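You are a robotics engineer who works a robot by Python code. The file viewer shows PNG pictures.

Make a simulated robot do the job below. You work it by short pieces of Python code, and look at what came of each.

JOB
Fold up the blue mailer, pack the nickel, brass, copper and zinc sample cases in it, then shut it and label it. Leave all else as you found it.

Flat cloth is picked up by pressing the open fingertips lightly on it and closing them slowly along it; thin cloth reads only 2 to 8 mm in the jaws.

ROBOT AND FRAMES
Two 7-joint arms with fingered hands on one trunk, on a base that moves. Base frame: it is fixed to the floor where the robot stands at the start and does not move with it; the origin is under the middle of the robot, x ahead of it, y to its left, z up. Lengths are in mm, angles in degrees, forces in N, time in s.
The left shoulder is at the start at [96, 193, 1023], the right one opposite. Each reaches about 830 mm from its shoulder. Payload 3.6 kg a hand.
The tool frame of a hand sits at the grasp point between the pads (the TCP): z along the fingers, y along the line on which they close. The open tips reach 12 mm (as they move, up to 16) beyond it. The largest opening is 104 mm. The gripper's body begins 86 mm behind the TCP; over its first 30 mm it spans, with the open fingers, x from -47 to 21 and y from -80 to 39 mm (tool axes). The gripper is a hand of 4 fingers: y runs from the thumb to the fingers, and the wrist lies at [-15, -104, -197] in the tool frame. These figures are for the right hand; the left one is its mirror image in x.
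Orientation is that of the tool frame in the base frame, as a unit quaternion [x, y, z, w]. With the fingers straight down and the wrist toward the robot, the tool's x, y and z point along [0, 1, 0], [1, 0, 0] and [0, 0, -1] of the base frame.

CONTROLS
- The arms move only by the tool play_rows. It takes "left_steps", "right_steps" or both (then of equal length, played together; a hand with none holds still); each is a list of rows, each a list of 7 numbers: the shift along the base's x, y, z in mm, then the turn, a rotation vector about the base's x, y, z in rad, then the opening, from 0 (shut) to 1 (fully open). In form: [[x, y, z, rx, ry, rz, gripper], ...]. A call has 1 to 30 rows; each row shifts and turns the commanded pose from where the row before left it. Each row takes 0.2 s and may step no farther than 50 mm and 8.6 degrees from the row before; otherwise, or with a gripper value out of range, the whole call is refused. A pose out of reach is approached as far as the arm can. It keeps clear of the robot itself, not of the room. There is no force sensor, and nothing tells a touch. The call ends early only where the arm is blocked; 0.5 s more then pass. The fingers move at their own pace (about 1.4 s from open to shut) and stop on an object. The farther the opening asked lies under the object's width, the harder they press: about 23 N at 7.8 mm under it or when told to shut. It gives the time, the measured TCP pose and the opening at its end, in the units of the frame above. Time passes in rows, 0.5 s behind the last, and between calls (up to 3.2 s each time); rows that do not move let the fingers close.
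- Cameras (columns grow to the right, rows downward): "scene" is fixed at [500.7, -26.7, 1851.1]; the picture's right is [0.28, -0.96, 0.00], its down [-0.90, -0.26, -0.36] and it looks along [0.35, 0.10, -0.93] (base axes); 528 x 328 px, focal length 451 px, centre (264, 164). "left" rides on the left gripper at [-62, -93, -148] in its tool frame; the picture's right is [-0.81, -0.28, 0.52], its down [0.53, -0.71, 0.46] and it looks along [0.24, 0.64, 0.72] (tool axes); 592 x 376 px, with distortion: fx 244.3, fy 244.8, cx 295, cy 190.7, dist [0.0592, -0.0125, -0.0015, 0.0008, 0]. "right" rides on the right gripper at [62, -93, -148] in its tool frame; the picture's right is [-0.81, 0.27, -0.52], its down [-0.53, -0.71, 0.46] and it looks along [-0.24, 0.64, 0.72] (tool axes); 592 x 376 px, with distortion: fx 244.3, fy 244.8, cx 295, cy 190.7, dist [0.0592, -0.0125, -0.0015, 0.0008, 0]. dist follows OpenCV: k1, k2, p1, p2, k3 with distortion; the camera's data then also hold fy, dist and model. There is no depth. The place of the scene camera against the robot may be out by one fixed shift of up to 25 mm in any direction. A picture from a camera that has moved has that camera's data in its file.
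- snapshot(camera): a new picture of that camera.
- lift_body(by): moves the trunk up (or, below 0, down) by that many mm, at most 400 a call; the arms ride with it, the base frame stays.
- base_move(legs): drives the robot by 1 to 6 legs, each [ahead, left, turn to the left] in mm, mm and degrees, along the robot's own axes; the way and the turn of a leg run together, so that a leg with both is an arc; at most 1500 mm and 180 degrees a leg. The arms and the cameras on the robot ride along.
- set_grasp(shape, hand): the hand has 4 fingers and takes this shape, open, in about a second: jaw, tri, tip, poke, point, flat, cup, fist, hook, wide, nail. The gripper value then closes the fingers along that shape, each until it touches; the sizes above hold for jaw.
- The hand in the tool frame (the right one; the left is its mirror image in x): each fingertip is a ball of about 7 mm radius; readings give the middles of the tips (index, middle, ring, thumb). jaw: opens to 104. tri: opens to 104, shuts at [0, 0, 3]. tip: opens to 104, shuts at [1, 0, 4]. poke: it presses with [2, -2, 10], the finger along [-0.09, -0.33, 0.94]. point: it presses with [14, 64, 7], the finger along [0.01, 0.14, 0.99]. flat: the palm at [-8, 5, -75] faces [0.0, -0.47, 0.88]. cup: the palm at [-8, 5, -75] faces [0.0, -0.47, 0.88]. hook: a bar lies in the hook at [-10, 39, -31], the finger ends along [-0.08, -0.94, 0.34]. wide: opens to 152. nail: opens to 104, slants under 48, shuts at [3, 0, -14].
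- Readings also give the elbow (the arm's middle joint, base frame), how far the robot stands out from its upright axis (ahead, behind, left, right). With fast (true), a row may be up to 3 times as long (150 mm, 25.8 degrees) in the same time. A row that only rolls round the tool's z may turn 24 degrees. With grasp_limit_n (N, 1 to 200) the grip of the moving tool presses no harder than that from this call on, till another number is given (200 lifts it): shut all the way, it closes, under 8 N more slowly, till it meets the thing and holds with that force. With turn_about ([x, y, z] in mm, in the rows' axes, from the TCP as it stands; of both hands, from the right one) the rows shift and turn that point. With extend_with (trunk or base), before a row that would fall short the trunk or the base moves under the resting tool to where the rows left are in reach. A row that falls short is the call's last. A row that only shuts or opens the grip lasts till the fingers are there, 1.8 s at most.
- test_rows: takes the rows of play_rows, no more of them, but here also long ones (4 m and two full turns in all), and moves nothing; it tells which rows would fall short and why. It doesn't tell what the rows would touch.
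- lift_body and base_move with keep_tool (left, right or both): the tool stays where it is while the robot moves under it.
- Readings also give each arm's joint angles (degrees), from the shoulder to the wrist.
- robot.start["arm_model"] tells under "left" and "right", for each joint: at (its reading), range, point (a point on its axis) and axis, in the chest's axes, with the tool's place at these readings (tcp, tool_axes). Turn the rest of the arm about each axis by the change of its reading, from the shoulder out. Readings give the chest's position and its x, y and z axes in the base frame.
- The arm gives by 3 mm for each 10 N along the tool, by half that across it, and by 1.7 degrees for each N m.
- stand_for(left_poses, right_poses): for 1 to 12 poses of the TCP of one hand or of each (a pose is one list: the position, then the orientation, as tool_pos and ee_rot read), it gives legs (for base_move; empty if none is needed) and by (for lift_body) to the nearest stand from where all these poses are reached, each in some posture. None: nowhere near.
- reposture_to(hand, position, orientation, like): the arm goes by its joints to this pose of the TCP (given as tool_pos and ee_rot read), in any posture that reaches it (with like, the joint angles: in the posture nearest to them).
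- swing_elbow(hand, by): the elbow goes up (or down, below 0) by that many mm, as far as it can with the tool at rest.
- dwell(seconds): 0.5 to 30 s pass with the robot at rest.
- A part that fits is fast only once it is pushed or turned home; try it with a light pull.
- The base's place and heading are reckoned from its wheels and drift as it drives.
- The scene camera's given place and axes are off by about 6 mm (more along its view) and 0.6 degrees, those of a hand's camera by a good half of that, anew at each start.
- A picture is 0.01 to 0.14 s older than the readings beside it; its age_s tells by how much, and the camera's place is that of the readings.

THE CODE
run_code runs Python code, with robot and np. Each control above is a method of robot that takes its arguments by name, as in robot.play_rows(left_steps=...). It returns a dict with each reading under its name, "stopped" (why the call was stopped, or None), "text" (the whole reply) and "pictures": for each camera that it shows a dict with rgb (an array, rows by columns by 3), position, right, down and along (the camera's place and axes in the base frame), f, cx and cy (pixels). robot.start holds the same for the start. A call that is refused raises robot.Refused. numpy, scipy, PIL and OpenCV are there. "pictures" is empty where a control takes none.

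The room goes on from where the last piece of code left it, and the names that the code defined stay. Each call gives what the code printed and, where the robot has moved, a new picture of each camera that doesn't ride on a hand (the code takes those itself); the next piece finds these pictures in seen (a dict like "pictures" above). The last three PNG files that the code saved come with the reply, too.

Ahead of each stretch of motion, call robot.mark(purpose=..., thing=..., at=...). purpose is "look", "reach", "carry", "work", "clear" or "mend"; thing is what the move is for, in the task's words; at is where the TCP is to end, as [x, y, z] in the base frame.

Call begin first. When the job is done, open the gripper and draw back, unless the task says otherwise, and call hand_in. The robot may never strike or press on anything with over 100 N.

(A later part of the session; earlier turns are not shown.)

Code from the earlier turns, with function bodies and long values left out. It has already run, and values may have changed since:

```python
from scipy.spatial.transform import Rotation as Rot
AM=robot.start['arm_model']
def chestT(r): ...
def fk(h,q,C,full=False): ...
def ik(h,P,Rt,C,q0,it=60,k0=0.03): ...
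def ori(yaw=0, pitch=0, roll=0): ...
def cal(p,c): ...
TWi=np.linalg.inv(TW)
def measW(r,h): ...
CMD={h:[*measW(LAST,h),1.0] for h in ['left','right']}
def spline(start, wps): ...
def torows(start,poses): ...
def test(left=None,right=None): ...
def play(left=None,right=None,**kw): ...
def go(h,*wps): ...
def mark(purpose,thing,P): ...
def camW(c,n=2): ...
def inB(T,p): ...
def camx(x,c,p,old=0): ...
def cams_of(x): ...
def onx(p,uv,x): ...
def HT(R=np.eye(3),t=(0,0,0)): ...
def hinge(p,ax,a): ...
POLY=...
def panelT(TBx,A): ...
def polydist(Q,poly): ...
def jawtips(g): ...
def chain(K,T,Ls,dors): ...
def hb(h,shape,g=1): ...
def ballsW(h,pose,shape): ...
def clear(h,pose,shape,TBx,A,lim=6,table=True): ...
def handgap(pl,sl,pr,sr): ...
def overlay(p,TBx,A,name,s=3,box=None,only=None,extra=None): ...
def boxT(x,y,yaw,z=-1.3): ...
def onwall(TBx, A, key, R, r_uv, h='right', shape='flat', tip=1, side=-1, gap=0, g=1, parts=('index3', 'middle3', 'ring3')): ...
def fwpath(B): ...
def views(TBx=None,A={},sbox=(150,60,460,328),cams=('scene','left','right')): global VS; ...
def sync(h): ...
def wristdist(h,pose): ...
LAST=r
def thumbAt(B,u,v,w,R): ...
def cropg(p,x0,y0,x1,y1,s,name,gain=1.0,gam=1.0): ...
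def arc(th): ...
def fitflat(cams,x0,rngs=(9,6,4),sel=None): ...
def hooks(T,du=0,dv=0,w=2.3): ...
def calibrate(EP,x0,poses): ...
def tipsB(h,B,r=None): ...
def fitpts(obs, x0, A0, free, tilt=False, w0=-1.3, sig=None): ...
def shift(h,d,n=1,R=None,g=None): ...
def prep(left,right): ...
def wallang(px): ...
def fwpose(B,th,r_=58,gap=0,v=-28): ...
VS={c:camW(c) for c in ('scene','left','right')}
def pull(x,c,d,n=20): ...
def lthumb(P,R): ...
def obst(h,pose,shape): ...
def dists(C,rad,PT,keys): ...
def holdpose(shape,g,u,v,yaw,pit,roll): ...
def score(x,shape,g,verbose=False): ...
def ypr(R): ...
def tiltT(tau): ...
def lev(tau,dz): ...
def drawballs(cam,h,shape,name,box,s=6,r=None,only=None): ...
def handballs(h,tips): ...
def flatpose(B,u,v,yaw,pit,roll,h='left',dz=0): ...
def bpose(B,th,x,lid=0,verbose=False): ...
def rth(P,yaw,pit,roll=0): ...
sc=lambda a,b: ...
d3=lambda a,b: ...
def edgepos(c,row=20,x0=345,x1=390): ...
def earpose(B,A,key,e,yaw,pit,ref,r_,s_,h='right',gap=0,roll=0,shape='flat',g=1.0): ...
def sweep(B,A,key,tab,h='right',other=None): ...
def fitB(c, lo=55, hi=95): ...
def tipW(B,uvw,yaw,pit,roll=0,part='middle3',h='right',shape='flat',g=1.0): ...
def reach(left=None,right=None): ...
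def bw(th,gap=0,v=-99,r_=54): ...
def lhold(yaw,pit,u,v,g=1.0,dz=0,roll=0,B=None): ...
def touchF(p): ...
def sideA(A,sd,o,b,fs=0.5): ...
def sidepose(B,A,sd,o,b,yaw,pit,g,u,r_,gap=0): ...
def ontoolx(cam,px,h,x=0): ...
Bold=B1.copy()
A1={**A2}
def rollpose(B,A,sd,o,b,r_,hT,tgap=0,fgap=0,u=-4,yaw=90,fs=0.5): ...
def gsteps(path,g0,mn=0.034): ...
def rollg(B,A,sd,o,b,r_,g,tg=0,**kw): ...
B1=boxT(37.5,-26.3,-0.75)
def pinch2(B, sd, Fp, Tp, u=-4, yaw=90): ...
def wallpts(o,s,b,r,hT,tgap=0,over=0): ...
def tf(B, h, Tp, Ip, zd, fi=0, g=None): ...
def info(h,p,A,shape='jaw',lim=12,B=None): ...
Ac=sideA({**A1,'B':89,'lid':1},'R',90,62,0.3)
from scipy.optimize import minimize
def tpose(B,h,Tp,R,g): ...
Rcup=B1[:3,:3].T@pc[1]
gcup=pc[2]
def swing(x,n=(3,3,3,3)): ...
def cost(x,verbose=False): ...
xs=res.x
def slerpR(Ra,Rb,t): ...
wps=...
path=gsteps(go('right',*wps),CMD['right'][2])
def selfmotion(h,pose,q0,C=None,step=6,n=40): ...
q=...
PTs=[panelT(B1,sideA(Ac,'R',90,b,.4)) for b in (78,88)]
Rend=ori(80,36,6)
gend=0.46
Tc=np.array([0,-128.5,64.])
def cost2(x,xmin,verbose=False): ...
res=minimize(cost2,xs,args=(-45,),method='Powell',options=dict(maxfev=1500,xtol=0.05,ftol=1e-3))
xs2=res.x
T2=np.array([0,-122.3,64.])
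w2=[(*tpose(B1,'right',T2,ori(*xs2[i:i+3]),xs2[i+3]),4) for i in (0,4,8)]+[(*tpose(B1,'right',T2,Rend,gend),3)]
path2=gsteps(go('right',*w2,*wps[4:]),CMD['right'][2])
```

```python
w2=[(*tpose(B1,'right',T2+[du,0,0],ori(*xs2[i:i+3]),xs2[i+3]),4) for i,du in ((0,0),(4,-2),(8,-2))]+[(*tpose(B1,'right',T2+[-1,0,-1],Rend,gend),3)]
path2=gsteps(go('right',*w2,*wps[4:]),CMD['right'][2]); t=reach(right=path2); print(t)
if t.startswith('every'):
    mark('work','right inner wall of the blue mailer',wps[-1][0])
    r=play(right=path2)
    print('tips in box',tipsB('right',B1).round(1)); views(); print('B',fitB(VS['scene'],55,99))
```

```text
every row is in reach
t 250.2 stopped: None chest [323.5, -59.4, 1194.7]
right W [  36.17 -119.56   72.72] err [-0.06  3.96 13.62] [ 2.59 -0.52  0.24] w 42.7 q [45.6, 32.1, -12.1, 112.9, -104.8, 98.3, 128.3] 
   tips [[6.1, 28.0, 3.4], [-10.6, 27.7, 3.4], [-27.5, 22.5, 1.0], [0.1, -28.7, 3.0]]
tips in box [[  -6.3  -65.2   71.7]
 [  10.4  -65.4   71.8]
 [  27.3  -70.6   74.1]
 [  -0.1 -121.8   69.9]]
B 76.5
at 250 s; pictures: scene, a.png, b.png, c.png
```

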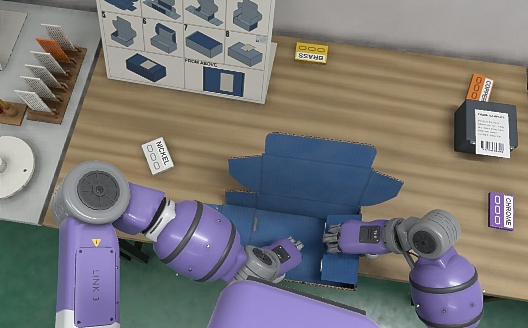

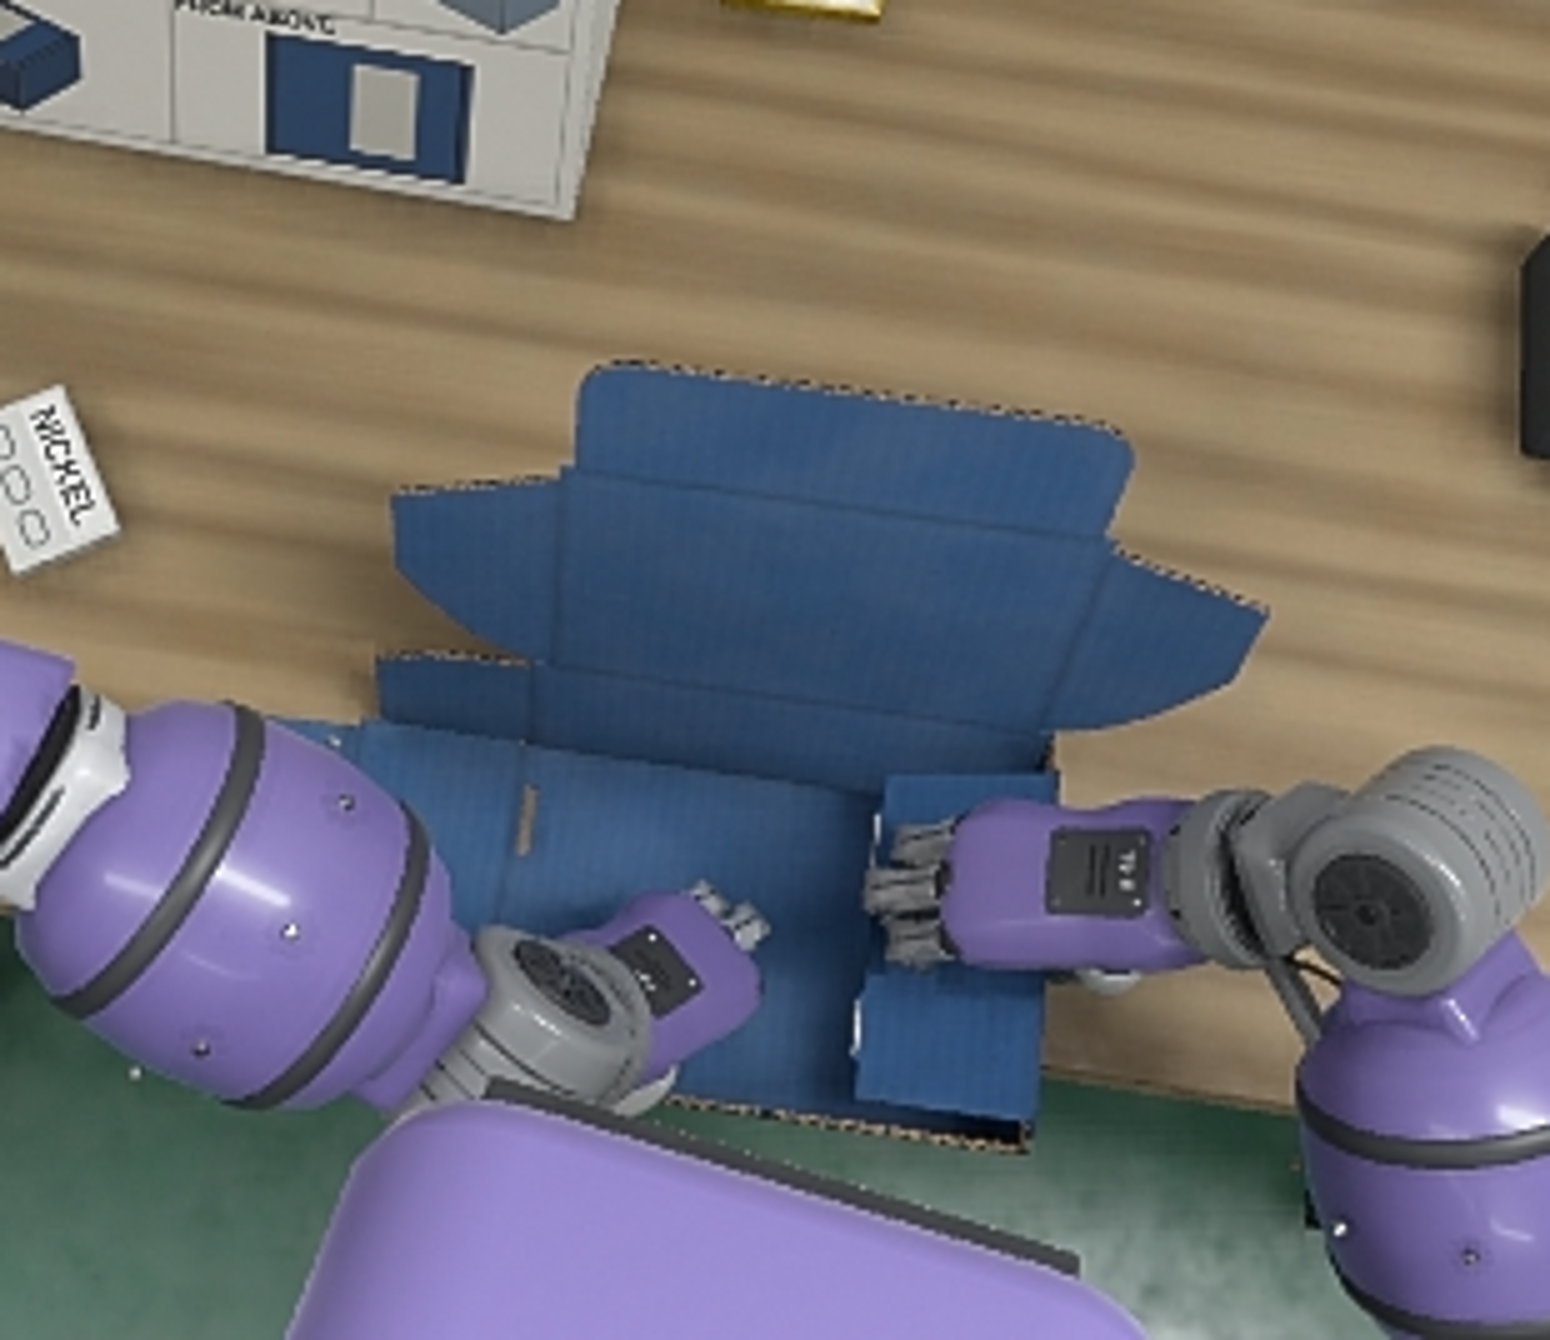

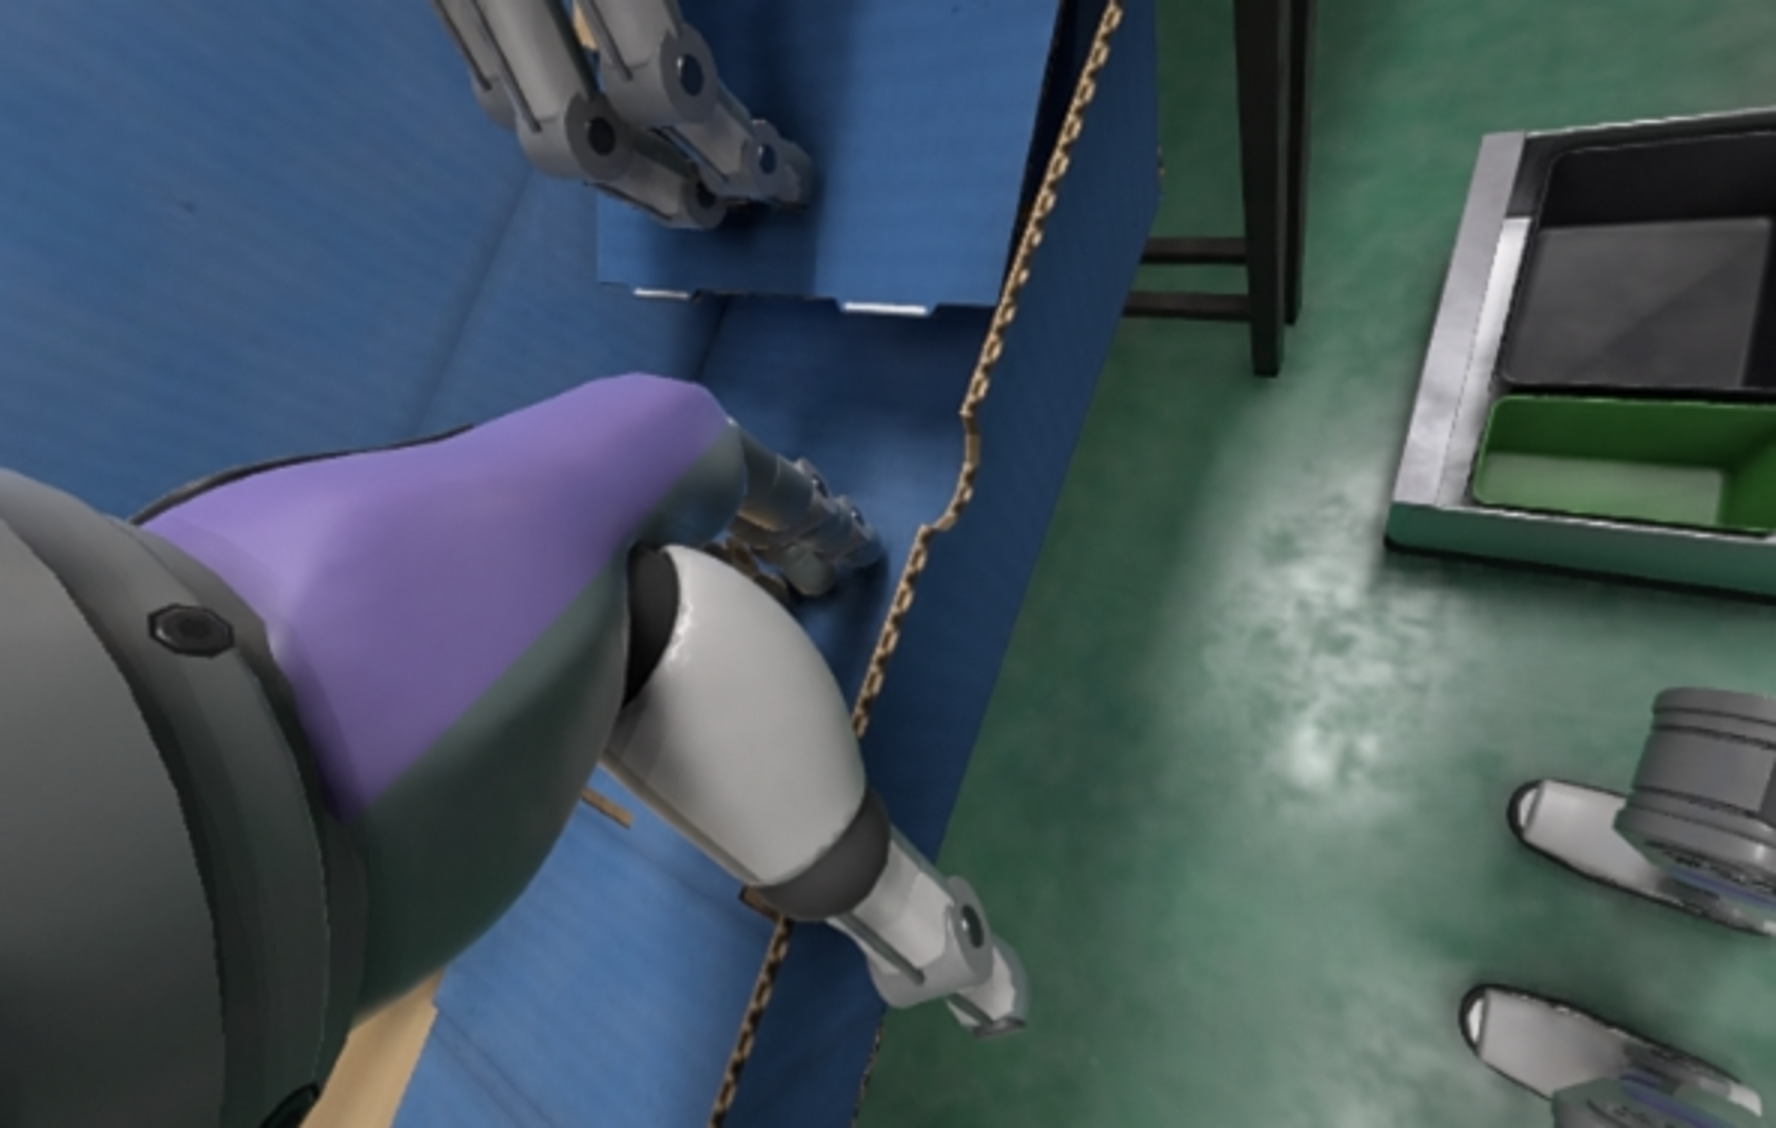

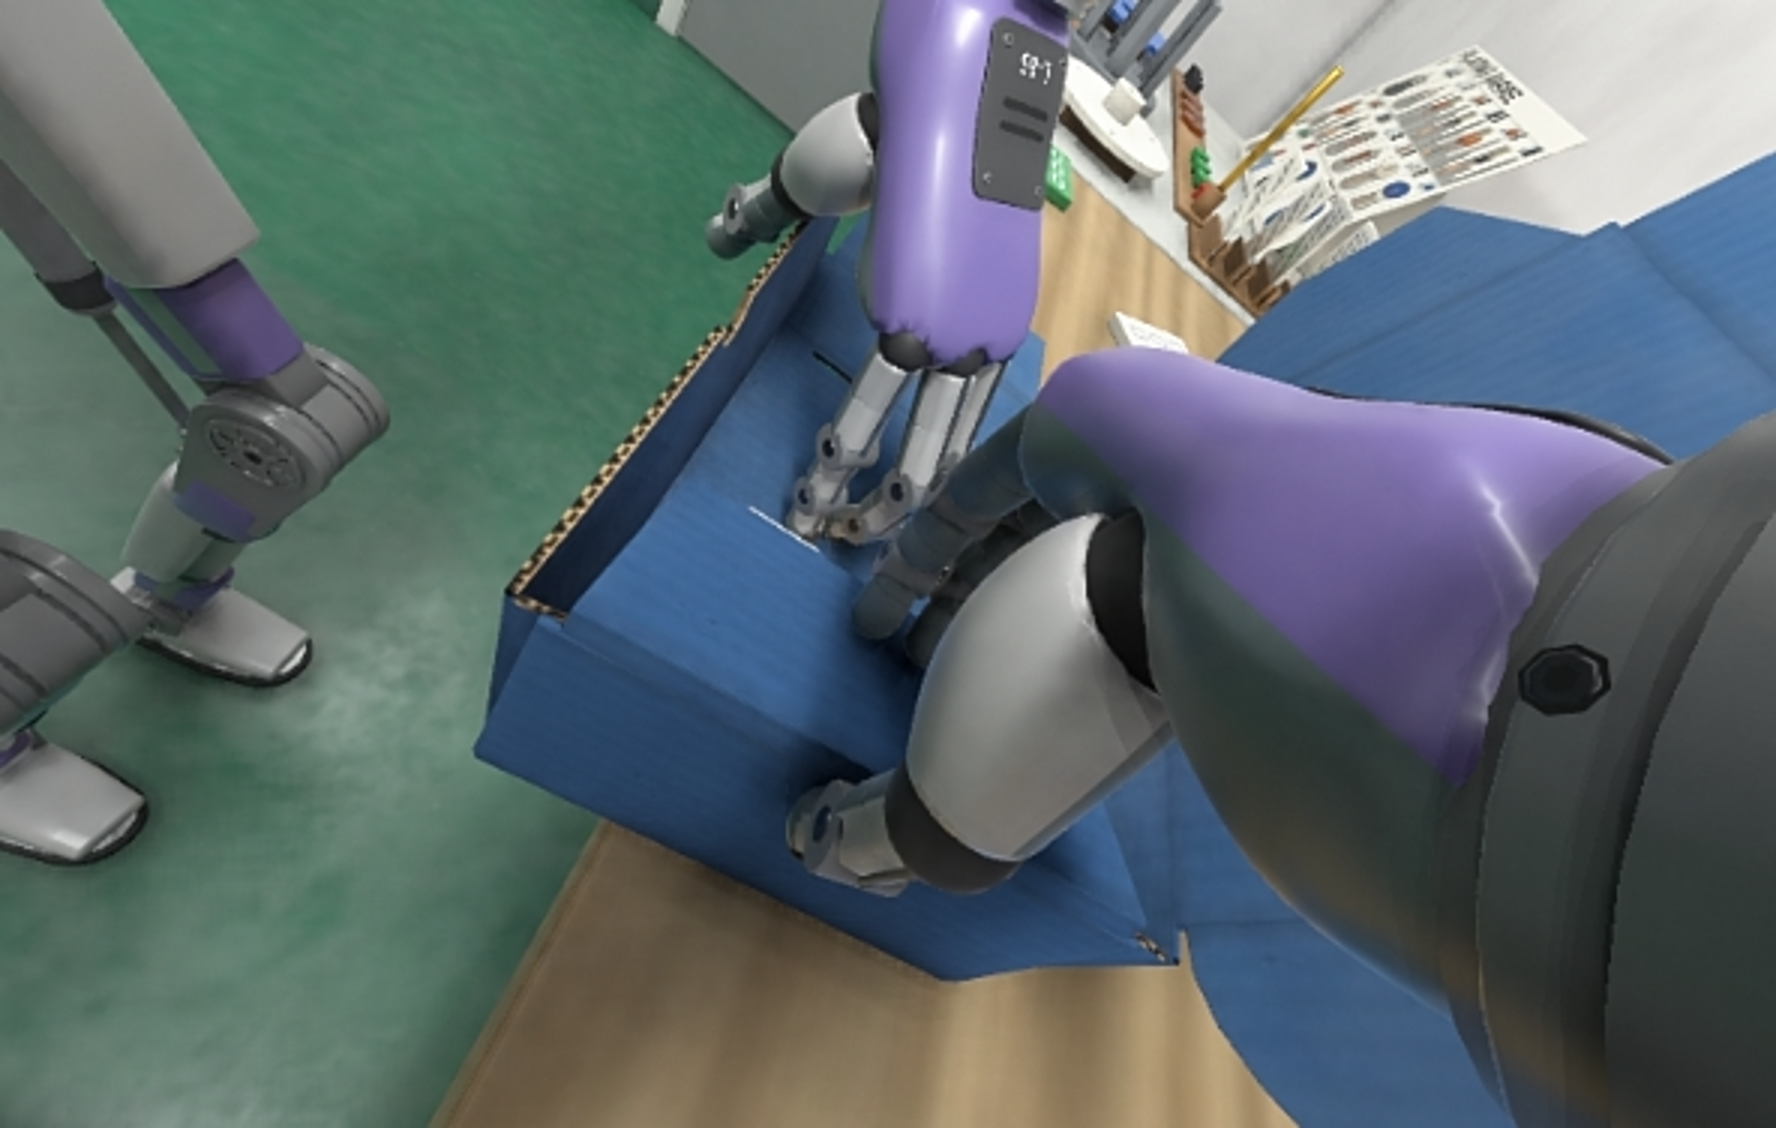

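```python
S_,L_,R_=VS['scene'],VS['left'],VS['right']
obs=[(S_,'base',(57,111,1.5),sc(531,786)),(S_,'base',(25,111,1.5),sc(523,855)),(S_,'base',(78.5,196.5,1.5),sc(362,719)),
 (S_,'lid',(305.5,108.5,0),sc(562,467)),(S_,'lid',(305.5,-108.5,0),sc(1114,542)),(S_,'lid',(274.5,176,0),sc(392,493)),(S_,'lid',(221,176,0),sc(396,565)),(S_,'lid',(274.5,-176,0),sc(1269,608)),(S_,'lid',(221,-176,0),sc(1234,683)),
 (S_,'B',(136.5,188.3,0),sc(378,657)),(S_,'F',(-154.7,-116.5,0),sc(1026,1149)),
 (R_,'oR',(-78.5,-119,-1.5),d3(474,750)),(R_,'oR',(78.5,-119,-1.5),d3(950,980)),(R_,'oR',(-78.5,-196.5,-1.5),d3(541,615)),(R_,'oR',(78.5,-196.5,-1.5),d3(1178,963)),(R_,'F',(-154.7,-116.5,0),d3(513,590)),
 (L_,'iR',(71,-279,-1.5),d3(598,282)),(L_,'F',(-154.7,-11,0),d3(968,410)),(L_,'F',(-154.7,11,0),d3(924,530))]
x,A=fitpts(obs,np.array([39,-25,0.5]),{**A1,'F':85,'B':76,'oR':92,'sR':30,'iR':80},['F','B','oR','iR','lid'])
B1=boxT(*x); A1.update(A); print(tipsB('right',B1).round(1),tipsB('left',B1).round(1))
o_,nm_=hb('right','jaw',0.35)
for k in ['index1','index2','index3','th1','th2','th3','thball']: print(k,o_[nm_==k][[0,-1]].round(0).tolist())
drawballs(R_,'right','jaw','a.png',(230,150,430,330),s=6)
```

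```text
pose [42.96, -24.87, 0.8] {'F': 82.2, 'B': 81.0, 'oR': 89.9, 'iR': 85.5, 'lid': -4.4} res [0.6, -1.5, 0.2, -2.0, 0.2, -1.8, -1.2, 0.3, 0.4, -0.0, -0.8, -0.3, -0.7, -0.1, 0.1, 0.1, -0.3, -1.2, -1.0, 0.6, 0.1, 0.1, -0.5, 3.4, -0.0, 2.7, -1.0, 6.1, -12.2, -1.0, -4.0, 1.1, -0.2, 3.5, -1.7, 4.3, -0.2, 1.4]
[[ -13.6  -66.3   71.7]
 [   3.1  -67.    71.8]
 [  19.9  -72.7   74.1]
 [  -8.8 -123.1   69.9]] [[ -30.2    6.1   10.6]
 [ -16.7   17.5    9.2]
 [  -5.7   28.6   13.8]
 [-110.5   87.2   38.7]]
index1 [[13.0, 18.0, -85.0, 11.0], [9.0, 40.0, -41.0, 10.0]]
index2 [[9.0, 40.0, -41.0, 10.0], [7.0, 35.0, -10.0, 8.0]]
index3 [[7.0, 35.0, -10.0, 8.0], [6.0, 25.0, 6.0, 7.0]]
th1 [[0.0, -22.0, -92.0, 14.0], [3.0, -42.0, -42.0, 13.0]]
th2 [[3.0, -42.0, -42.0, 12.0], [2.0, -37.0, -15.0, 11.0]]
th3 [[2.0, -37.0, -15.0, 10.0], [-0.0, -26.0, 5.0, 8.0]]
thball [[1.0, -30.0, -72.0, 20.0], [2.0, -33.0, -64.0, 19.0]]
at 250 s; pictures: a.png
```

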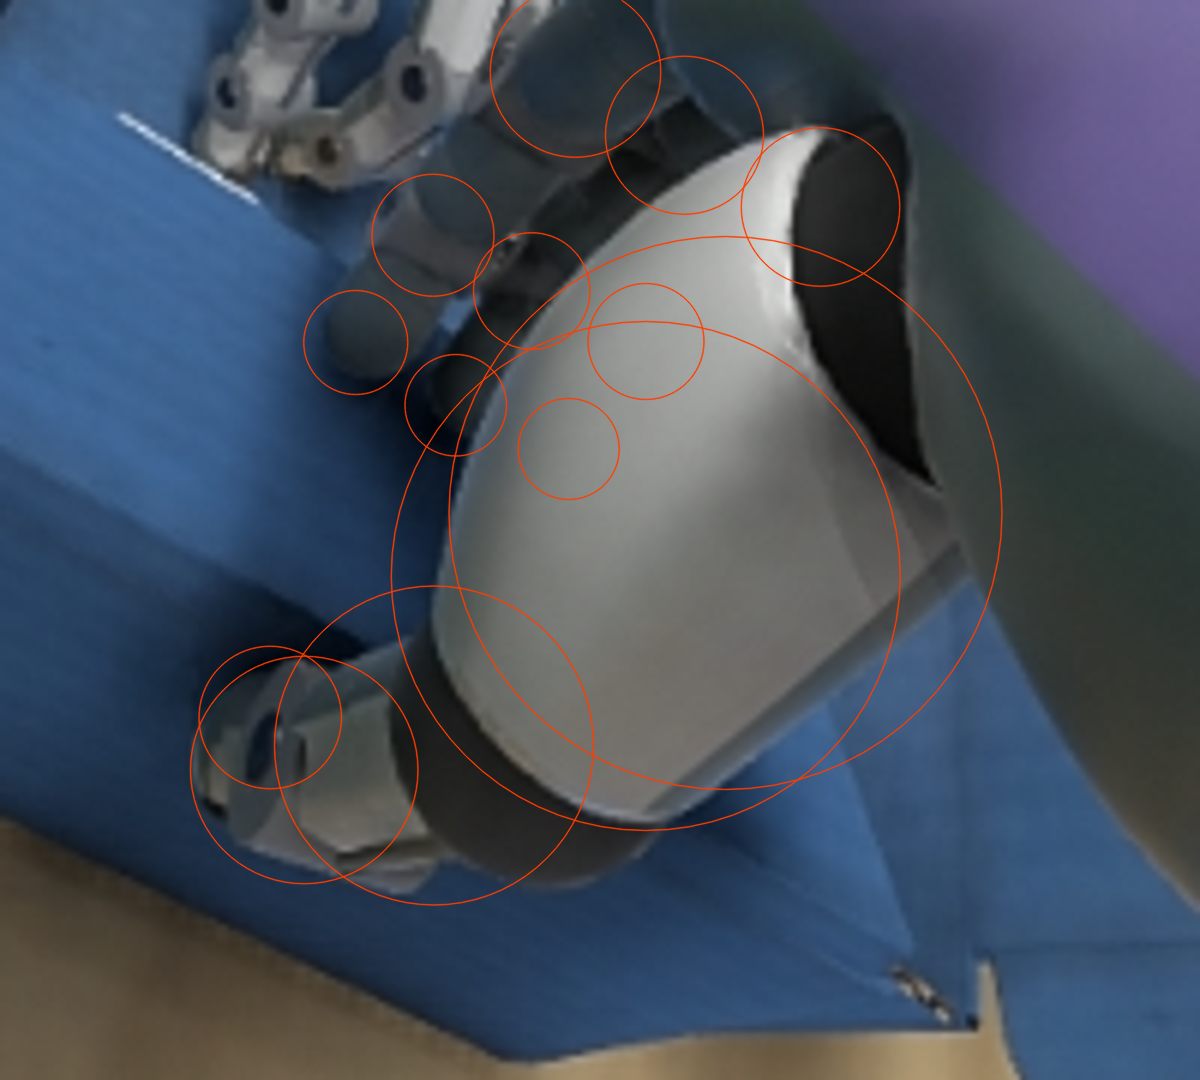

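```python
obs2=[o for i,o in enumerate(obs) if i!=14]
x,A=fitpts(obs2,np.array([40,-25,0.5]),{**A1,'F':85,'B':77,'oR':92,'sR':30,'iR':80,'lid':0.7},['F','B','oR','iR'])
B1=boxT(*x); A1.update(A); print(tipsB('right',B1).round(1))
overlay(R_,B1,A1,'a.png',s=5,box=(140,150,430,345),only=('F','oR','sR','iR','eFR','eBR','B','dR'))
overlay(S_,B1,A1,'b.png',s=6,box=(210,120,420,300))
```

```text
pose [41.15, -24.79, 0.93] {'F': 83.4, 'B': 77.3, 'oR': 92.2, 'iR': 83.2} res [0.4, -0.7, -0.0, -1.2, -0.1, -0.9, -1.4, 0.7, 0.1, 0.2, -1.0, -0.2, -0.7, -0.5, -0.1, -0.2, -0.5, -2.0, -1.0, 0.1, 0.2, -0.0, -2.5, 2.5, -1.2, 1.7, -0.5, 0.6, -3.7, 1.2, -0.2, 7.1, -1.6, 4.0, -0.2, 1.2]
[[ -11.9  -66.4   71.7]
 [   4.8  -67.1   71.8]
 [  21.5  -72.9   74.1]
 [  -7.3 -123.2   69.9]]
at 250 s; pictures: a.png, b.png
```

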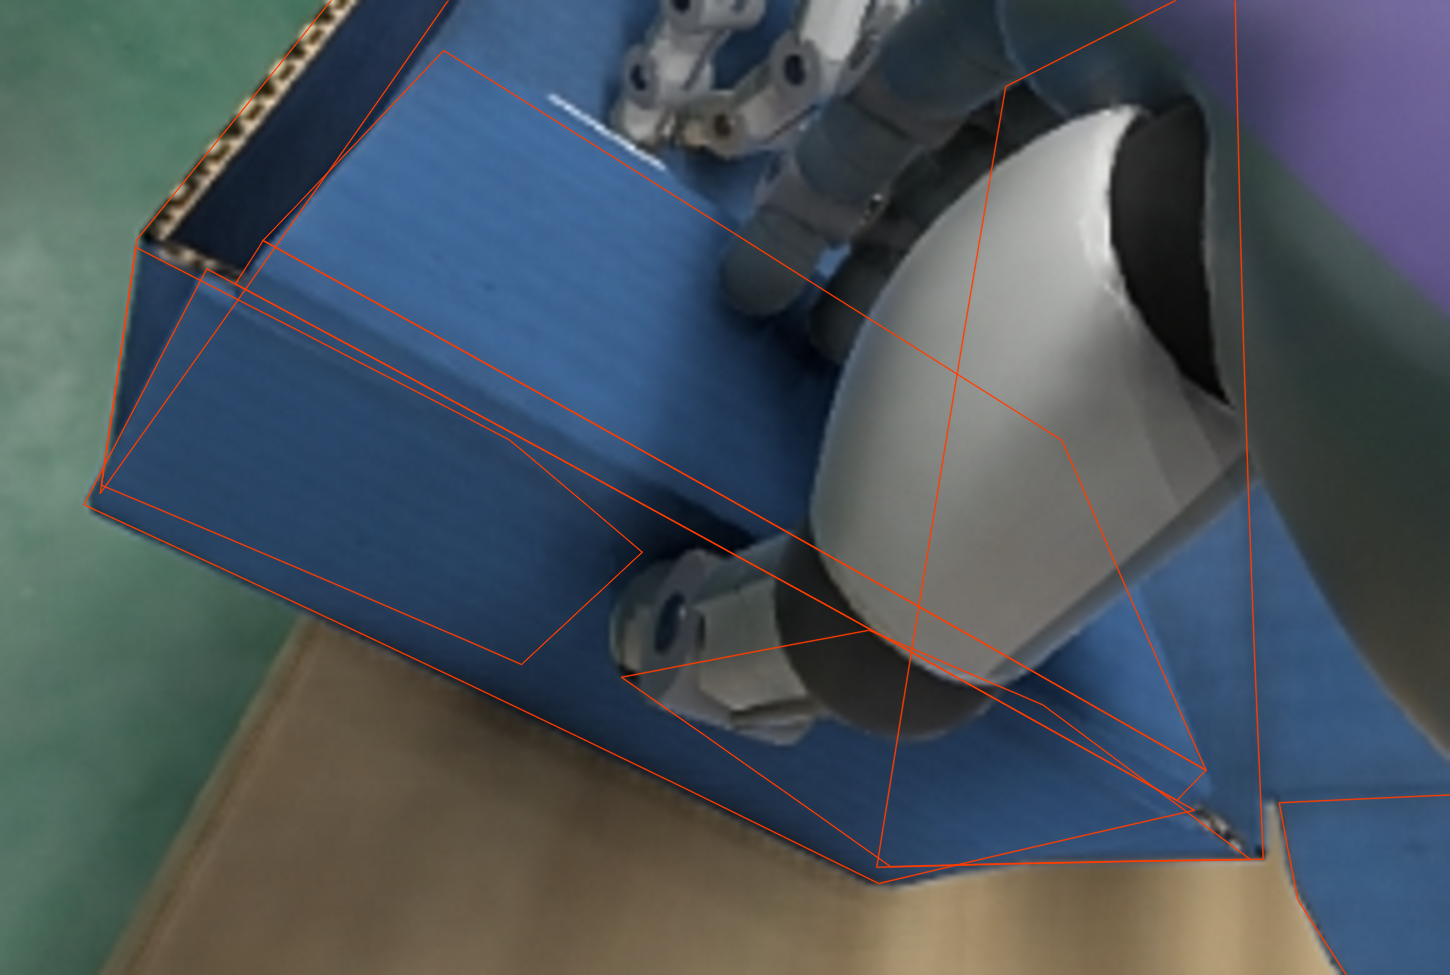

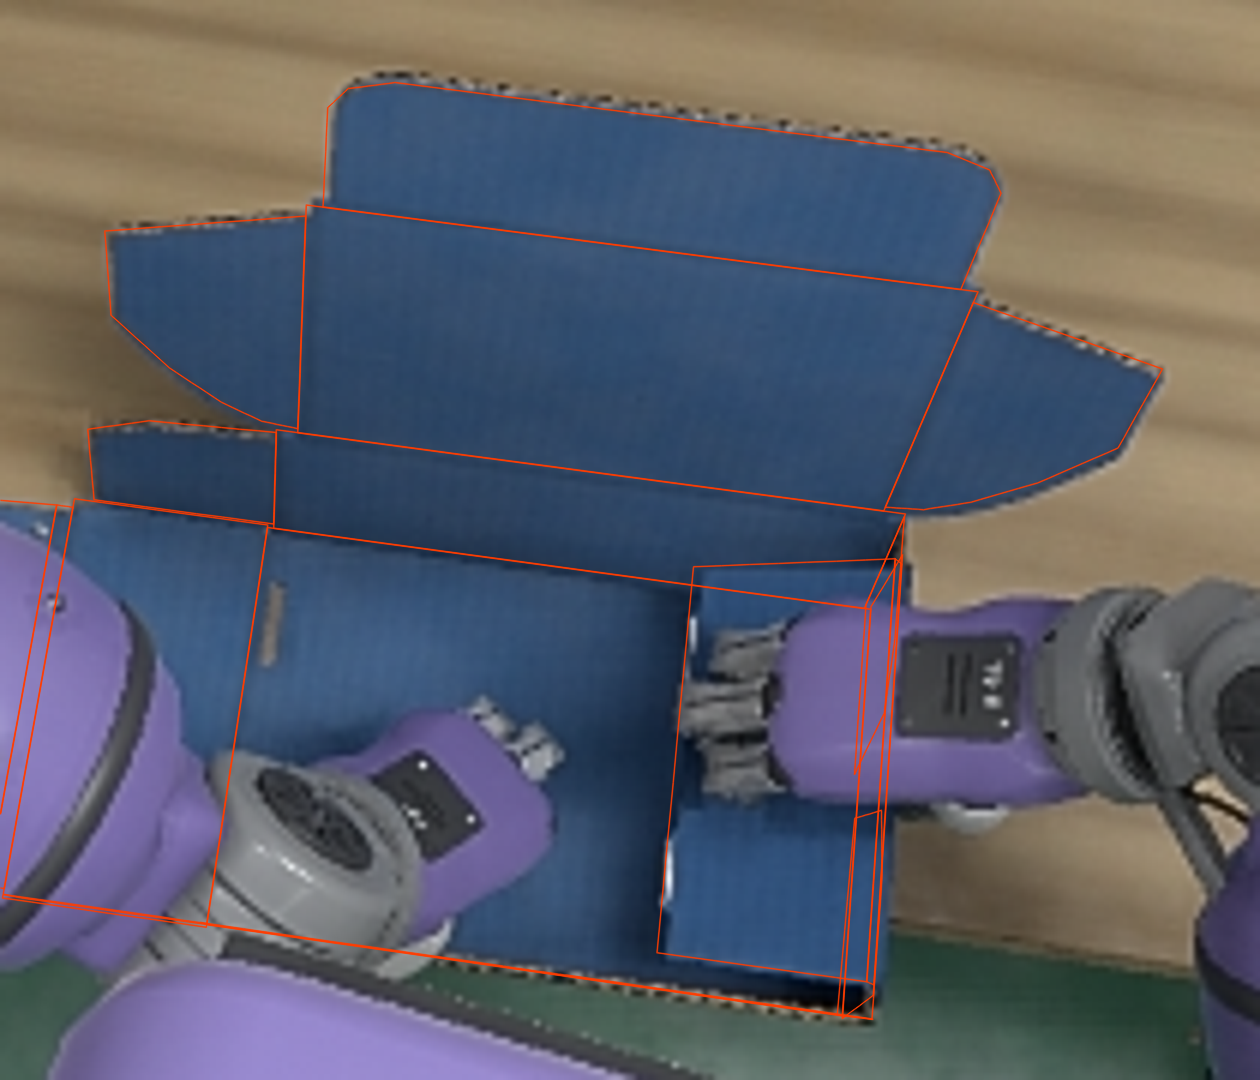

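```python
I4=np.eye(4)
def xpose(x):
    R=Rot.from_rotvec(x[3:6]).as_matrix()@RX0; g=float(np.clip(x[6],0,1)); o,nm=handballs('right',jawtips(g)); P=x[:3]-R@jawtips(g)[3]
    return P,R,g,o[:,:3]@R.T+P,o[:,3],nm
def mkR(y,z):
    y=np.array(y,float); y/=np.linalg.norm(y); z=np.array(z,float); z-=y*(y@z); z/=np.linalg.norm(z); return np.c_[np.cross(y,z),y,z]
RX0=mkR((-0.65,0.65,0.3),(0.55,0.65,-0.5))
def xcost(x,PT,b,xp=None,verbose=False,ro=50):
    P,R,g,C,rad,nm=xpose(x); nm=nm.astype(str); th=np.isin(nm,['th2','th3']); tip=np.isin(nm,['index3','middle3','ring3'])
    d=dists(C,rad,PT,('B','lid','dR','oR','sR','iR','F','base')); c=0
    c+=(d['B'][th].min()+1.5)**2*2+max(85-x[0],0)**2*2+max(-112-x[1],0)**2*2
    c+=max(-1.5-d['oR'][th].min(),0)**2*2+max(d['oR'][th].min()+1.5,0)**2*0.1
    it=C[nm=='index3'][-1]; q=(it-PT['iR'][:3,3])@PT['iR'][:3,:3]; r_=-q[1]-203
    c+=(q[2]+8.5)**2*2+(r_-ro)**2*0.03+max(r_-62,0)**2+max(34-r_,0)**2+max(q[0]-58,0)**2
    for k,v in d.items():
        want=np.full(len(v),5.0)
        if k in('B','oR'): want[th]=-3
        if k=='sR': want[th]=1
        if k=='iR': want[tip]=-0.3; want[nm=='index2']=0.5
        c+=(np.maximum(want-v,0)**2).sum()*0.5
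    w=P+R@np.array([-15,-104,-197.]); c+=max(85-w[2],0)**2*0.05+max(-80-w[0],0)**2*0.05
    if xp is not None: c+=np.degrees(np.linalg.norm(x[3:6]-xp[3:6]))**2*0.01+np.sum((x[:3]-xp[:3])**2)*0.03
    if verbose: print(b,'c',round(c,1),'T',x[:3].round(1),'I',it.round(1),'r',round(r_),'g',round(g,2),ypr(R),'z',R[:,2].round(2),'wr',w.round(0),{k:(round(float(v.min()),1),nm[np.argmin(v)]) for k,v in d.items() if v.min()<6})
    return c
XS={}; xp=None; x=np.array([87,-111,55,0,0,0,0.5])
for b in (135,155,168,110,85):
    PT=panelT(I4,sideA({**A1,'B':89.5,'lid':0.7},'R',87,b+3,0.45))
    if b==110: x=XS[135]; xp=x
    sc_=np.array([5,5,5,.1,.1,.1,.05])
    res=minimize(lambda y:xcost(x+y*sc_,PT,b,xp),np.zeros(7),method='Powell',options=dict(maxfev=2500,xtol=0.01,ftol=1e-4)); x=x+res.x*sc_
    xcost(x,PT,b,xp,True); XS[b]=x; xp=x
```

```text
135 c 4.2 T [  88.3 -112.2   50.1] I [ 49.5 -72.4  47.9] r 55 g 0.4 [127.5   4.4 -45.4] z [ 0.52  0.49 -0.7 ] wr [  42. -263.  198.] {'B': (-1.0, np.str_('th3')), 'lid': (5.0, np.str_('ring3')), 'dR': (4.0, np.str_('thball')), 'oR': (-2.4, np.str_('th3')), 'sR': (5.0, np.str_('index1')), 'iR': (0.2, np.str_('index3'))}
155 c 78.8 T [  87.1 -114.6   42.1] I [ 54.5 -81.3  27.8] r 62 g 0.33 [137.8 -14.6 -35.7] z [ 0.57  0.25 -0.79] wr [  30. -216.  225.] {'B': (-1.9, np.str_('th3')), 'dR': (1.8, np.str_('th1')), 'oR': (-3.9, np.str_('th3')), 'sR': (2.5, np.str_('index1')), 'iR': (1.7, np.str_('index1'))}
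168 c 200.4 T [  84.3 -118.3   41.3] I [ 56.2 -93.1  23.6] r 59 g 0.26 [142.4 -22.7 -28.7] z [ 0.58  0.12 -0.81] wr [  28. -190.  239.] {'B': (-2.7, np.str_('th3')), 'dR': (0.1, np.str_('th1')), 'oR': (-4.7, np.str_('th3')), 'sR': (1.8, np.str_('th2')), 'iR': (1.1, np.str_('index1'))}
110 c 7.7 T [  88.  -107.9   59.3] I [ 47.3 -71.2  73.5] r 47 g 0.41 [109.1  32.6 -50. ] z [ 0.43  0.72 -0.54] wr [  60. -300.  154.] {'B': (-1.2, np.str_('th3')), 'lid': (4.7, np.str_('ring3')), 'dR': (4.9, np.str_('thball')), 'oR': (-1.8, np.str_('th3')), 'iR': (-0.1, np.str_('index3'))}
85 c 2.1 T [  87.9 -108.4   61.6] I [ 27.7 -68.3  95.5] r 52 g 0.63 [105.5  47.5 -48.3] z [ 0.29  0.84 -0.45] wr [  84. -308.  132.] {'B': (-1.2, np.str_('th3')), 'dR': (4.9, np.str_('palm')), 'oR': (-1.7, np.str_('th3')), 'iR': (-0.1, np.str_('index3'))}
at 250 s; pictures: none, as the robot has not moved
```

```python
def gcost(x,A,spec,xp=None,verbose=False):
    PT=spec.setdefault('_PT',panelT(I4,A)); P,R,g,C,rad,nm=xpose(x); nm=nm.astype(str); th=np.isin(nm,['th2','th3']); tip=np.isin(nm,['index3','middle3','ring3'])
    d=dists(C,rad,PT,('B','lid','dR','oR','sR','iR','F','base','eBR')); c=0
    if 'T' in spec: c+=np.sum(np.array(spec.get('Tw',[1,1,.1]))*(x[:3]-spec['T'])**2)
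    if 'dB' in spec: c+=(d['B'][th].min()-spec['dB'])**2*2
    do=spec.get('dO',-1.0); c+=max(do-d['oR'][th].min(),0)**2*2+max(d['oR'][th].min()-do,0)**2*spec.get('wO',0.3)
    it=C[nm=='index3'][-1]; q=(it-PT['iR'][:3,3])@PT['iR'][:3,:3]; r_=-q[1]-203; fo=spec.get('fo',0)
    c+=(d['iR'][tip].min()+fo)**2*2+max(q[2]+4,0)**2*5+(r_-spec.get('r',48))**2*0.05+max(r_-62,0)**2+(q[0]-spec.get('u',48))**2*spec.get('wu',0.01)
    for k,v in d.items():
        want=np.full(len(v),5.0)
        if k=='B': want[th]=spec.get('mB',-3)
        if k=='oR': want[th]=-20
        if k=='eBR': want[:]=-20; want[th]=spec.get('mE',-20)
        if k=='sR': want[th]=0
        if k=='iR': want[tip]=-20; want[np.isin(nm,['index2','middle2','ring2'])]=0.5-fo; want[th]=-20
        c+=(np.maximum(want-v,0)**2).sum()*0.5
    w=P+R@np.array([-15,-104,-197.]); c+=max(100-w[2],0)**2*0.05+max(-80-w[0],0)**2*0.05
    if xp is not None: c+=np.degrees(np.linalg.norm(x[3:6]-xp[3:6]))**2*spec.get('wR',0.02)
    if verbose: print('c',round(c,1),'T',x[:3].round(1),'I',it.round(1),'r',round(r_),'g',round(g,2),ypr(R),'wr',w.round(0),{k:(round(float(v.min()),1),str(nm[np.argmin(v)])) for k,v in d.items() if v.min()<6})
    return c
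def gsolve(x,A,spec,xp=None):
    sc_=np.array([5,5,5,.1,.1,.1,.05]); x=x.copy()
    if 'T' in spec: x[:3]=spec['T']
    res=minimize(lambda y:gcost(x+y*sc_,A,spec,xp),np.zeros(7),method='Powell',options=dict(maxfev=2000,xtol=0.01,ftol=1e-4)); x=x+res.x*sc_; gcost(x,A,spec,xp,True); return x
def AA(B_,o,b,s): return {**A1,'B':B_,'lid':0.7,'oR':o,'sR':s,'iR':b-s,'eBR':90}
G={}
G[5]=gsolve(XS[110],AA(89.5,87,104,36),dict(T=(87,-110,50),Tw=[.2,.5,.05],dB=-2,r=42,u=42),XS[110])
G[4]=gsolve(G[5],AA(77,84,105,36),dict(T=(100,-111,45),Tw=[.1,.5,.05],dB=2.0,mB=1,r=42,u=44,wO=0.1),G[5])
G[3]=gsolve(G[4],AA(77,85,105,36),dict(T=(97,-126,46),Tw=[.5,.5,.05],mB=2,mE=2,r=42,u=40,wO=0.3),G[4])
G[2]=gsolve(G[3],AA(77,87,104,36),dict(T=(70,-130,52),Tw=[.5,.05,.05],mB=2,r=43,u=28,wO=2),G[3])
G[6]=gsolve(XS[110],AA(89.5,87,120,48),dict(T=(87,-111,50),Tw=[.2,.5,.05],dB=-2,r=48,u=46,fo=1),G[5])
G[7]=gsolve(XS[135],AA(89.5,87,138,60),dict(T=(87,-112,48),Tw=[.2,.5,.05],dB=-2,r=54,u=50,fo=1),G[6])
G[8]=gsolve(G[7],AA(89.5,88,149,68),dict(T=(87,-114,44),Tw=[.2,.5,.05],dB=-2,r=58,u=52,fo=1),G[7])
```

```text
c 5.3 T [  87.1 -110.3   53. ] I [ 37.5 -75.2  82.8] r 44 g 0.51 [102.5  49.1 -46.8] wr [  83. -314.  118.] {'B': (-1.5, 'th3'), 'dR': (4.9, 'palm'), 'oR': (-1.6, 'th3'), 'iR': (-0.1, 'index3'), 'eBR': (-0.1, 'th3')}
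c 15.8 T [ 100.3 -111.2   44.1] I [ 45.8 -74.8  83.5] r 48 g 0.6 [ 99.4  54.8 -44.8] wr [ 100. -316.   99.] {'B': (1.4, 'th3'), 'iR': (-0.0, 'index3'), 'eBR': (2.7, 'th3')}
c 26.2 T [  92.9 -126.    45. ] I [ 37.5 -80.9  84.1] r 41 g 0.65 [ 98.8  50.1 -45.1] wr [  76. -326.  113.] {'B': (2.1, 'th3'), 'iR': (0.0, 'index3'), 'eBR': (1.4, 'th3')}
c 2.1 T [  70.1 -130.1   50.8] I [ 21.8 -77.7  83.4] r 41 g 0.62 [ 97.2  42.9 -45.1] wr [  31. -321.  135.] {'oR': (-1.0, 'th3'), 'iR': (0.0, 'index3'), 'eBR': (4.1, 'th3')}
c 3.4 T [  86.8 -110.6   49.5] I [ 45.4 -77.4  69.4] r 42 g 0.41 [105.7  41.1 -47.6] wr [  75. -311.  130.] {'B': (-1.5, 'th3'), 'lid': (4.9, 'ring3'), 'dR': (5.4, 'palm'), 'oR': (-1.5, 'th3'), 'sR': (5.7, 'index1'), 'iR': (-1.1, 'index3'), 'eBR': (-0.3, 'th3')}
c 18.4 T [  86.2 -114.2   48.2] I [ 47.8 -76.5  51.4] r 50 g 0.38 [123.1  12.4 -44.1] wr [  54. -276.  188.] {'B': (-1.4, 'th3'), 'lid': (4.5, 'ring3'), 'dR': (4.3, 'palm'), 'oR': (-2.2, 'th3'), 'sR': (4.5, 'index1'), 'iR': (-0.3, 'index3'), 'eBR': (-0.8, 'th3')}
c 22.0 T [  86.3 -116.5   44.9] I [ 49.9 -76.5  34.7] r 59 g 0.39 [132.5  -7.4 -38.1] wr [  33. -233.  219.] {'B': (-1.1, 'th3'), 'dR': (3.6, 'th1'), 'oR': (-2.6, 'th3'), 'sR': (4.1, 'index1'), 'iR': (-0.3, 'index3'), 'eBR': (-0.9, 'th3')}
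at 250 s; pictures: none, as the robot has not moved
```

```python
def xw(x): return (x[:3].copy(),Rot.from_rotvec(x[3:6]).as_matrix()@RX0,float(np.clip(x[6],0,1)))
def tpath(B,h,wps,mn=0.034):
    # wps: (thumb centre in box frame, R in box frame, g, n)
    m=np.array([1 if h=='right' else -1,1,1]); P,R,g=CMD[h]; Rb=B[:3,:3].T@R; T0=B[:3,:3].T@(P+R@(jawtips(g)[3]*m)-B[:3,3])
    sp=gsteps(spline([T0,Rb,g],wps),g,mn); return [tpose(B,h,*p) for p in sp]
def tfw(Tp,Ip,zd,h='right',fi=0):
    p=tf(I4,h,Tp,Ip,zd,fi); return (np.array(Tp,float),p[1],p[2])
G[4]=gsolve(G[4],AA(77,84,105,36),dict(T=(104,-111,46),Tw=[1,.5,.2],mB=1,r=42,u=48,wO=0),G[5])
G[3]=gsolve(G[4],AA(77,85,105,36),dict(T=(100,-129,47),Tw=[1,1,.2],mB=2,mE=2,r=42,u=42,wO=0),G[4])
zz=lambda x:xw(x)[1][:,2]
w1=tfw((12,-127.5,63),(-3,-70,83),(0.1,0.4,-0.85))
wps=[(*w1,4),(*xw(G[2]),5),(*xw(G[3]),3),(*xw(G[4]),3),(*xw(G[5]),4),(*xw(G[6]),3),(*xw(G[7]),4),(*xw(G[8]),4)]
path=tpath(B1,'right',wps)
for k,p in enumerate(path[:16]):
    t=(jawtips(p[2])@p[1].T+p[0]-B1[:3,3])@B1[:3,:3]
    print(k,t[3].round(0),t[0].round(0),round(p[2],2),clear('right',p,'jaw',B1,AA(77,87,104,36),lim=4))
print(reach(right=path), len(prep(None,path)[1]['right']))
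```

```text
c 1.0 T [ 104.  -111.2   46.3] I [ 48.6 -79.1  84.2] r 44 g 0.58 [102.7  55.  -45.2] wr [ 117. -317.  100.] {'B': (5.0, 'th3'), 'iR': (-0.0, 'index3')}
c 1.8 T [ 100.  -128.9   46.7] I [ 39.3 -81.5  84.2] r 40 g 0.69 [103.   46.4 -46.4] wr [  85. -325.  123.] {'iR': (0.0, 'index3')}
0 [  -5. -125.   58.] [-11. -74.  60.] 0.36 {'eFR': (2.1, 'th3', 'out'), 'oR': (-6.1, 'th3', 'out'), 'sR': (2.9, 'th2', 'out'), 'iR': (-7.8, 'middle2', 'out')}
1 [  -1. -126.   60.] [ -9. -70.  68.] 0.41 {'oR': (-5.9, 'th3', 'out'), 'sR': (2.8, 'th3', 'out'), 'iR': (-7.3, 'index3', 'out')}
2 [   5. -127.   62.] [ -6. -72.  75.] 0.41 {'oR': (-5.2, 'th3', 'out'), 'iR': (-7.0, 'index3', 'out')}
3 [  12. -128.   63.] [ -3. -70.  83.] 0.46 {'eBR': (3.2, 'th3', 'out'), 'oR': (-4.5, 'th3', 'out'), 'iR': (1.0, 'index3', 'out')}
4 [  21. -128.   62.] [  1. -73.  86.] 0.46 {'eBR': (2.0, 'th3', 'out'), 'oR': (-3.8, 'th3', 'out'), 'iR': (3.0, 'index3', 'out')}
5 [  32. -129.   60.] [  5. -72.  88.] 0.53 {'eBR': (3.1, 'th3', 'out'), 'oR': (-2.5, 'th3', 'out')}
6 [  45. -129.   56.] [ 12. -77.  85.] 0.53 {'eBR': (3.7, 'th3', 'out'), 'oR': (-1.8, 'th3', 'out'), 'iR': (2.2, 'index3', 'out')}
7 [  58. -130.   53.] [ 16. -76.  84.] 0.59 {'oR': (-1.1, 'th3', 'out'), 'iR': (1.4, 'index3', 'out')}
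8 [  70. -130.   51.] [ 24. -80.  82.] 0.59 {'oR': (-0.8, 'th3', 'out'), 'iR': (-1.7, 'index3', 'out')}
9 [  82. -130.   49.] [ 30. -79.  83.] 0.64 {'oR': (-0.1, 'th3', 'out'), 'iR': (-0.2, 'index3', 'out')}
10 [  94. -130.   47.] [ 38. -82.  82.] 0.64 {'iR': (-1.9, 'index3', 'out')}
11 [ 100. -129.   47.] [ 39. -82.  84.] 0.69 {'iR': (0.2, 'index3', 'out')}
12 [ 102. -124.   46.] [ 42. -83.  84.] 0.65 {'iR': (-0.3, 'index3', 'out')}
13 [ 103. -116.   46.] [ 46. -80.  85.] 0.62 {'iR': (1.2, 'index3', 'out')}
14 [ 104. -111.   46.] [ 49. -79.  84.] 0.58 {'iR': (0.7, 'index3', 'out')}
15 [ 101. -111.   47.] [ 46. -78.  85.] 0.58 {'B': (2.3, 'th3', 'out'), 'eBR': (3.7, 'th3', 'out'), 'iR': (1.5, 'index3', 'out')}
every row is in reach 33
at 250 s; pictures: scene
```

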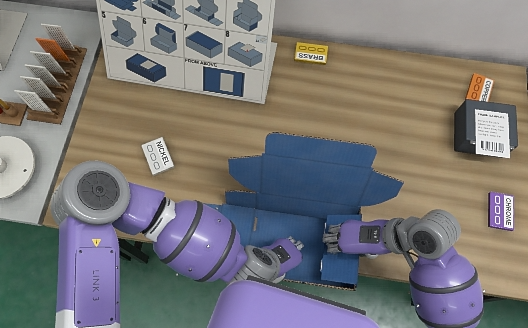

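```python
def Fof(pose,B):
    C,rad,nm=ballsW('left',pose,'jaw'); th=np.char.startswith(nm.astype(str),'th')
    for f in np.arange(70,100,0.25):
        T=panelT(B,{'F':f})['F']; Q=(C[th]-T[:3,3])@T[:3,:3]; e=polydist(Q[:,:2],POLY['F']); d=np.hypot(e,np.maximum(np.abs(Q[:,2])-1.5,0))-rad[th]
        if d.min()>=0 and Q[np.argmin(d),2]<0: return f,str(nm[th][np.argmin(d)])
Pm,Rm=measW(LAST,'left'); dP=Pm-CMD['left'][0]; print('now',Fof((Pm,Rm,1.0),B1),dP)
for yaw,pit in [(-41,-15),(-46,-15),(-49,-15),(-52,-15),(-41,-19),(-45,-19)]:
    p=lhold(yaw,pit,-17,18,dz=-8,B=Bold); print(yaw,pit,Fof((p[0]+dP,p[1],1.0),B1),wristdist('left',p),handgap(p,'jaw',path[-1],'jaw'),handgap(p,'jaw',path[16],'jaw'))
```

```text
now (np.float64(85.5), 'th1') [5.57 1.58 7.02]
-41 -15 (np.float64(86.75), 'th1') 331 (61.3, 'middle1', 'middle1') (87.1, 'middle1', 'index3')
-46 -15 (np.float64(90.5), 'th1') 333 (61.0, 'middle1', 'middle1') (86.9, 'middle1', 'index3')
-49 -15 (np.float64(93.0), 'th1') 335 (60.8, 'middle1', 'middle1') (86.8, 'middle1', 'index3')
-52 -15 (np.float64(95.5), 'th1') 337 (60.7, 'middle1', 'middle1') (86.8, 'middle1', 'index3')
-41 -19 (np.float64(86.5), 'th2') 343 (59.0, 'middle1', 'middle1') (84.7, 'middle1', 'index3')
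-45 -19 (np.float64(89.5), 'th2') 344 (58.6, 'middle1', 'middle1') (84.5, 'middle1', 'index3')
at 250 s; pictures: none, as the robot has not moved
```

```python
pl=lhold(-47.5,-15,-17,18,dz=-8,B=Bold); lp=go('left',shift('left',[0,0,0],4),(*pl,8))
pa=path[:19]; pb=path[19:]
t=reach(left=lp,right=pa); print(t)
if t.startswith('every'):
    mark('mend','back wall of the blue mailer (hold it upright)',pa[-1][0])
    r=play(left=lp,right=pa); print('tips',tipsB('right',B1).round(1))
    b_=fitB(camW('scene',1),55,99); print('B',b_)
    if b_>=85.5 and not r['stopped']:
        mark('work','right inner wall of the blue mailer',pb[-1][0])
        r=play(right=pb); print('tips',tipsB('right',B1).round(1))
    views(); print('B',fitB(VS['scene'],55,99))
```

```text
every row is in reach
t 255.2 stopped: None chest [325.7, -58.9, 1194.3]
left W [-22.32  25.89  25.02] err [4.21 0.17 6.62] [-0.82 -1.9   0.04] w 92.8 q [124.6, 21.6, -128.7, 125.8, 45.7, -47.9, 75.0] 
   tips [[-6.5, 57.3, 3.2], [10.2, 57.7, 4.3], [26.7, 59.7, -0.1], [-1.1, -55.2, 0.4]]
right W [ 101.71 -117.9    70.52] err [-2.68  1.92 -1.13] [ 0.09 -0.15  0.05] w 53.9 q [52.8, 30.1, -14.1, 65.9, -60.0, 100.8, 40.7] 
   tips [[5.9, 36.8, 3.7], [-10.2, 38.2, 3.1], [-27.9, 42.3, 0.8], [0.2, -30.5, 1.7]]
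tips [[  31.1  -72.7   84.9]
 [  40.7  -70.2   97.6]
 [  49.   -67.4  113.7]
 [  80.2 -108.5   55.2]]
B 82.5
B 88.0
at 258 s; pictures: scene, a.png, b.png, c.png
```

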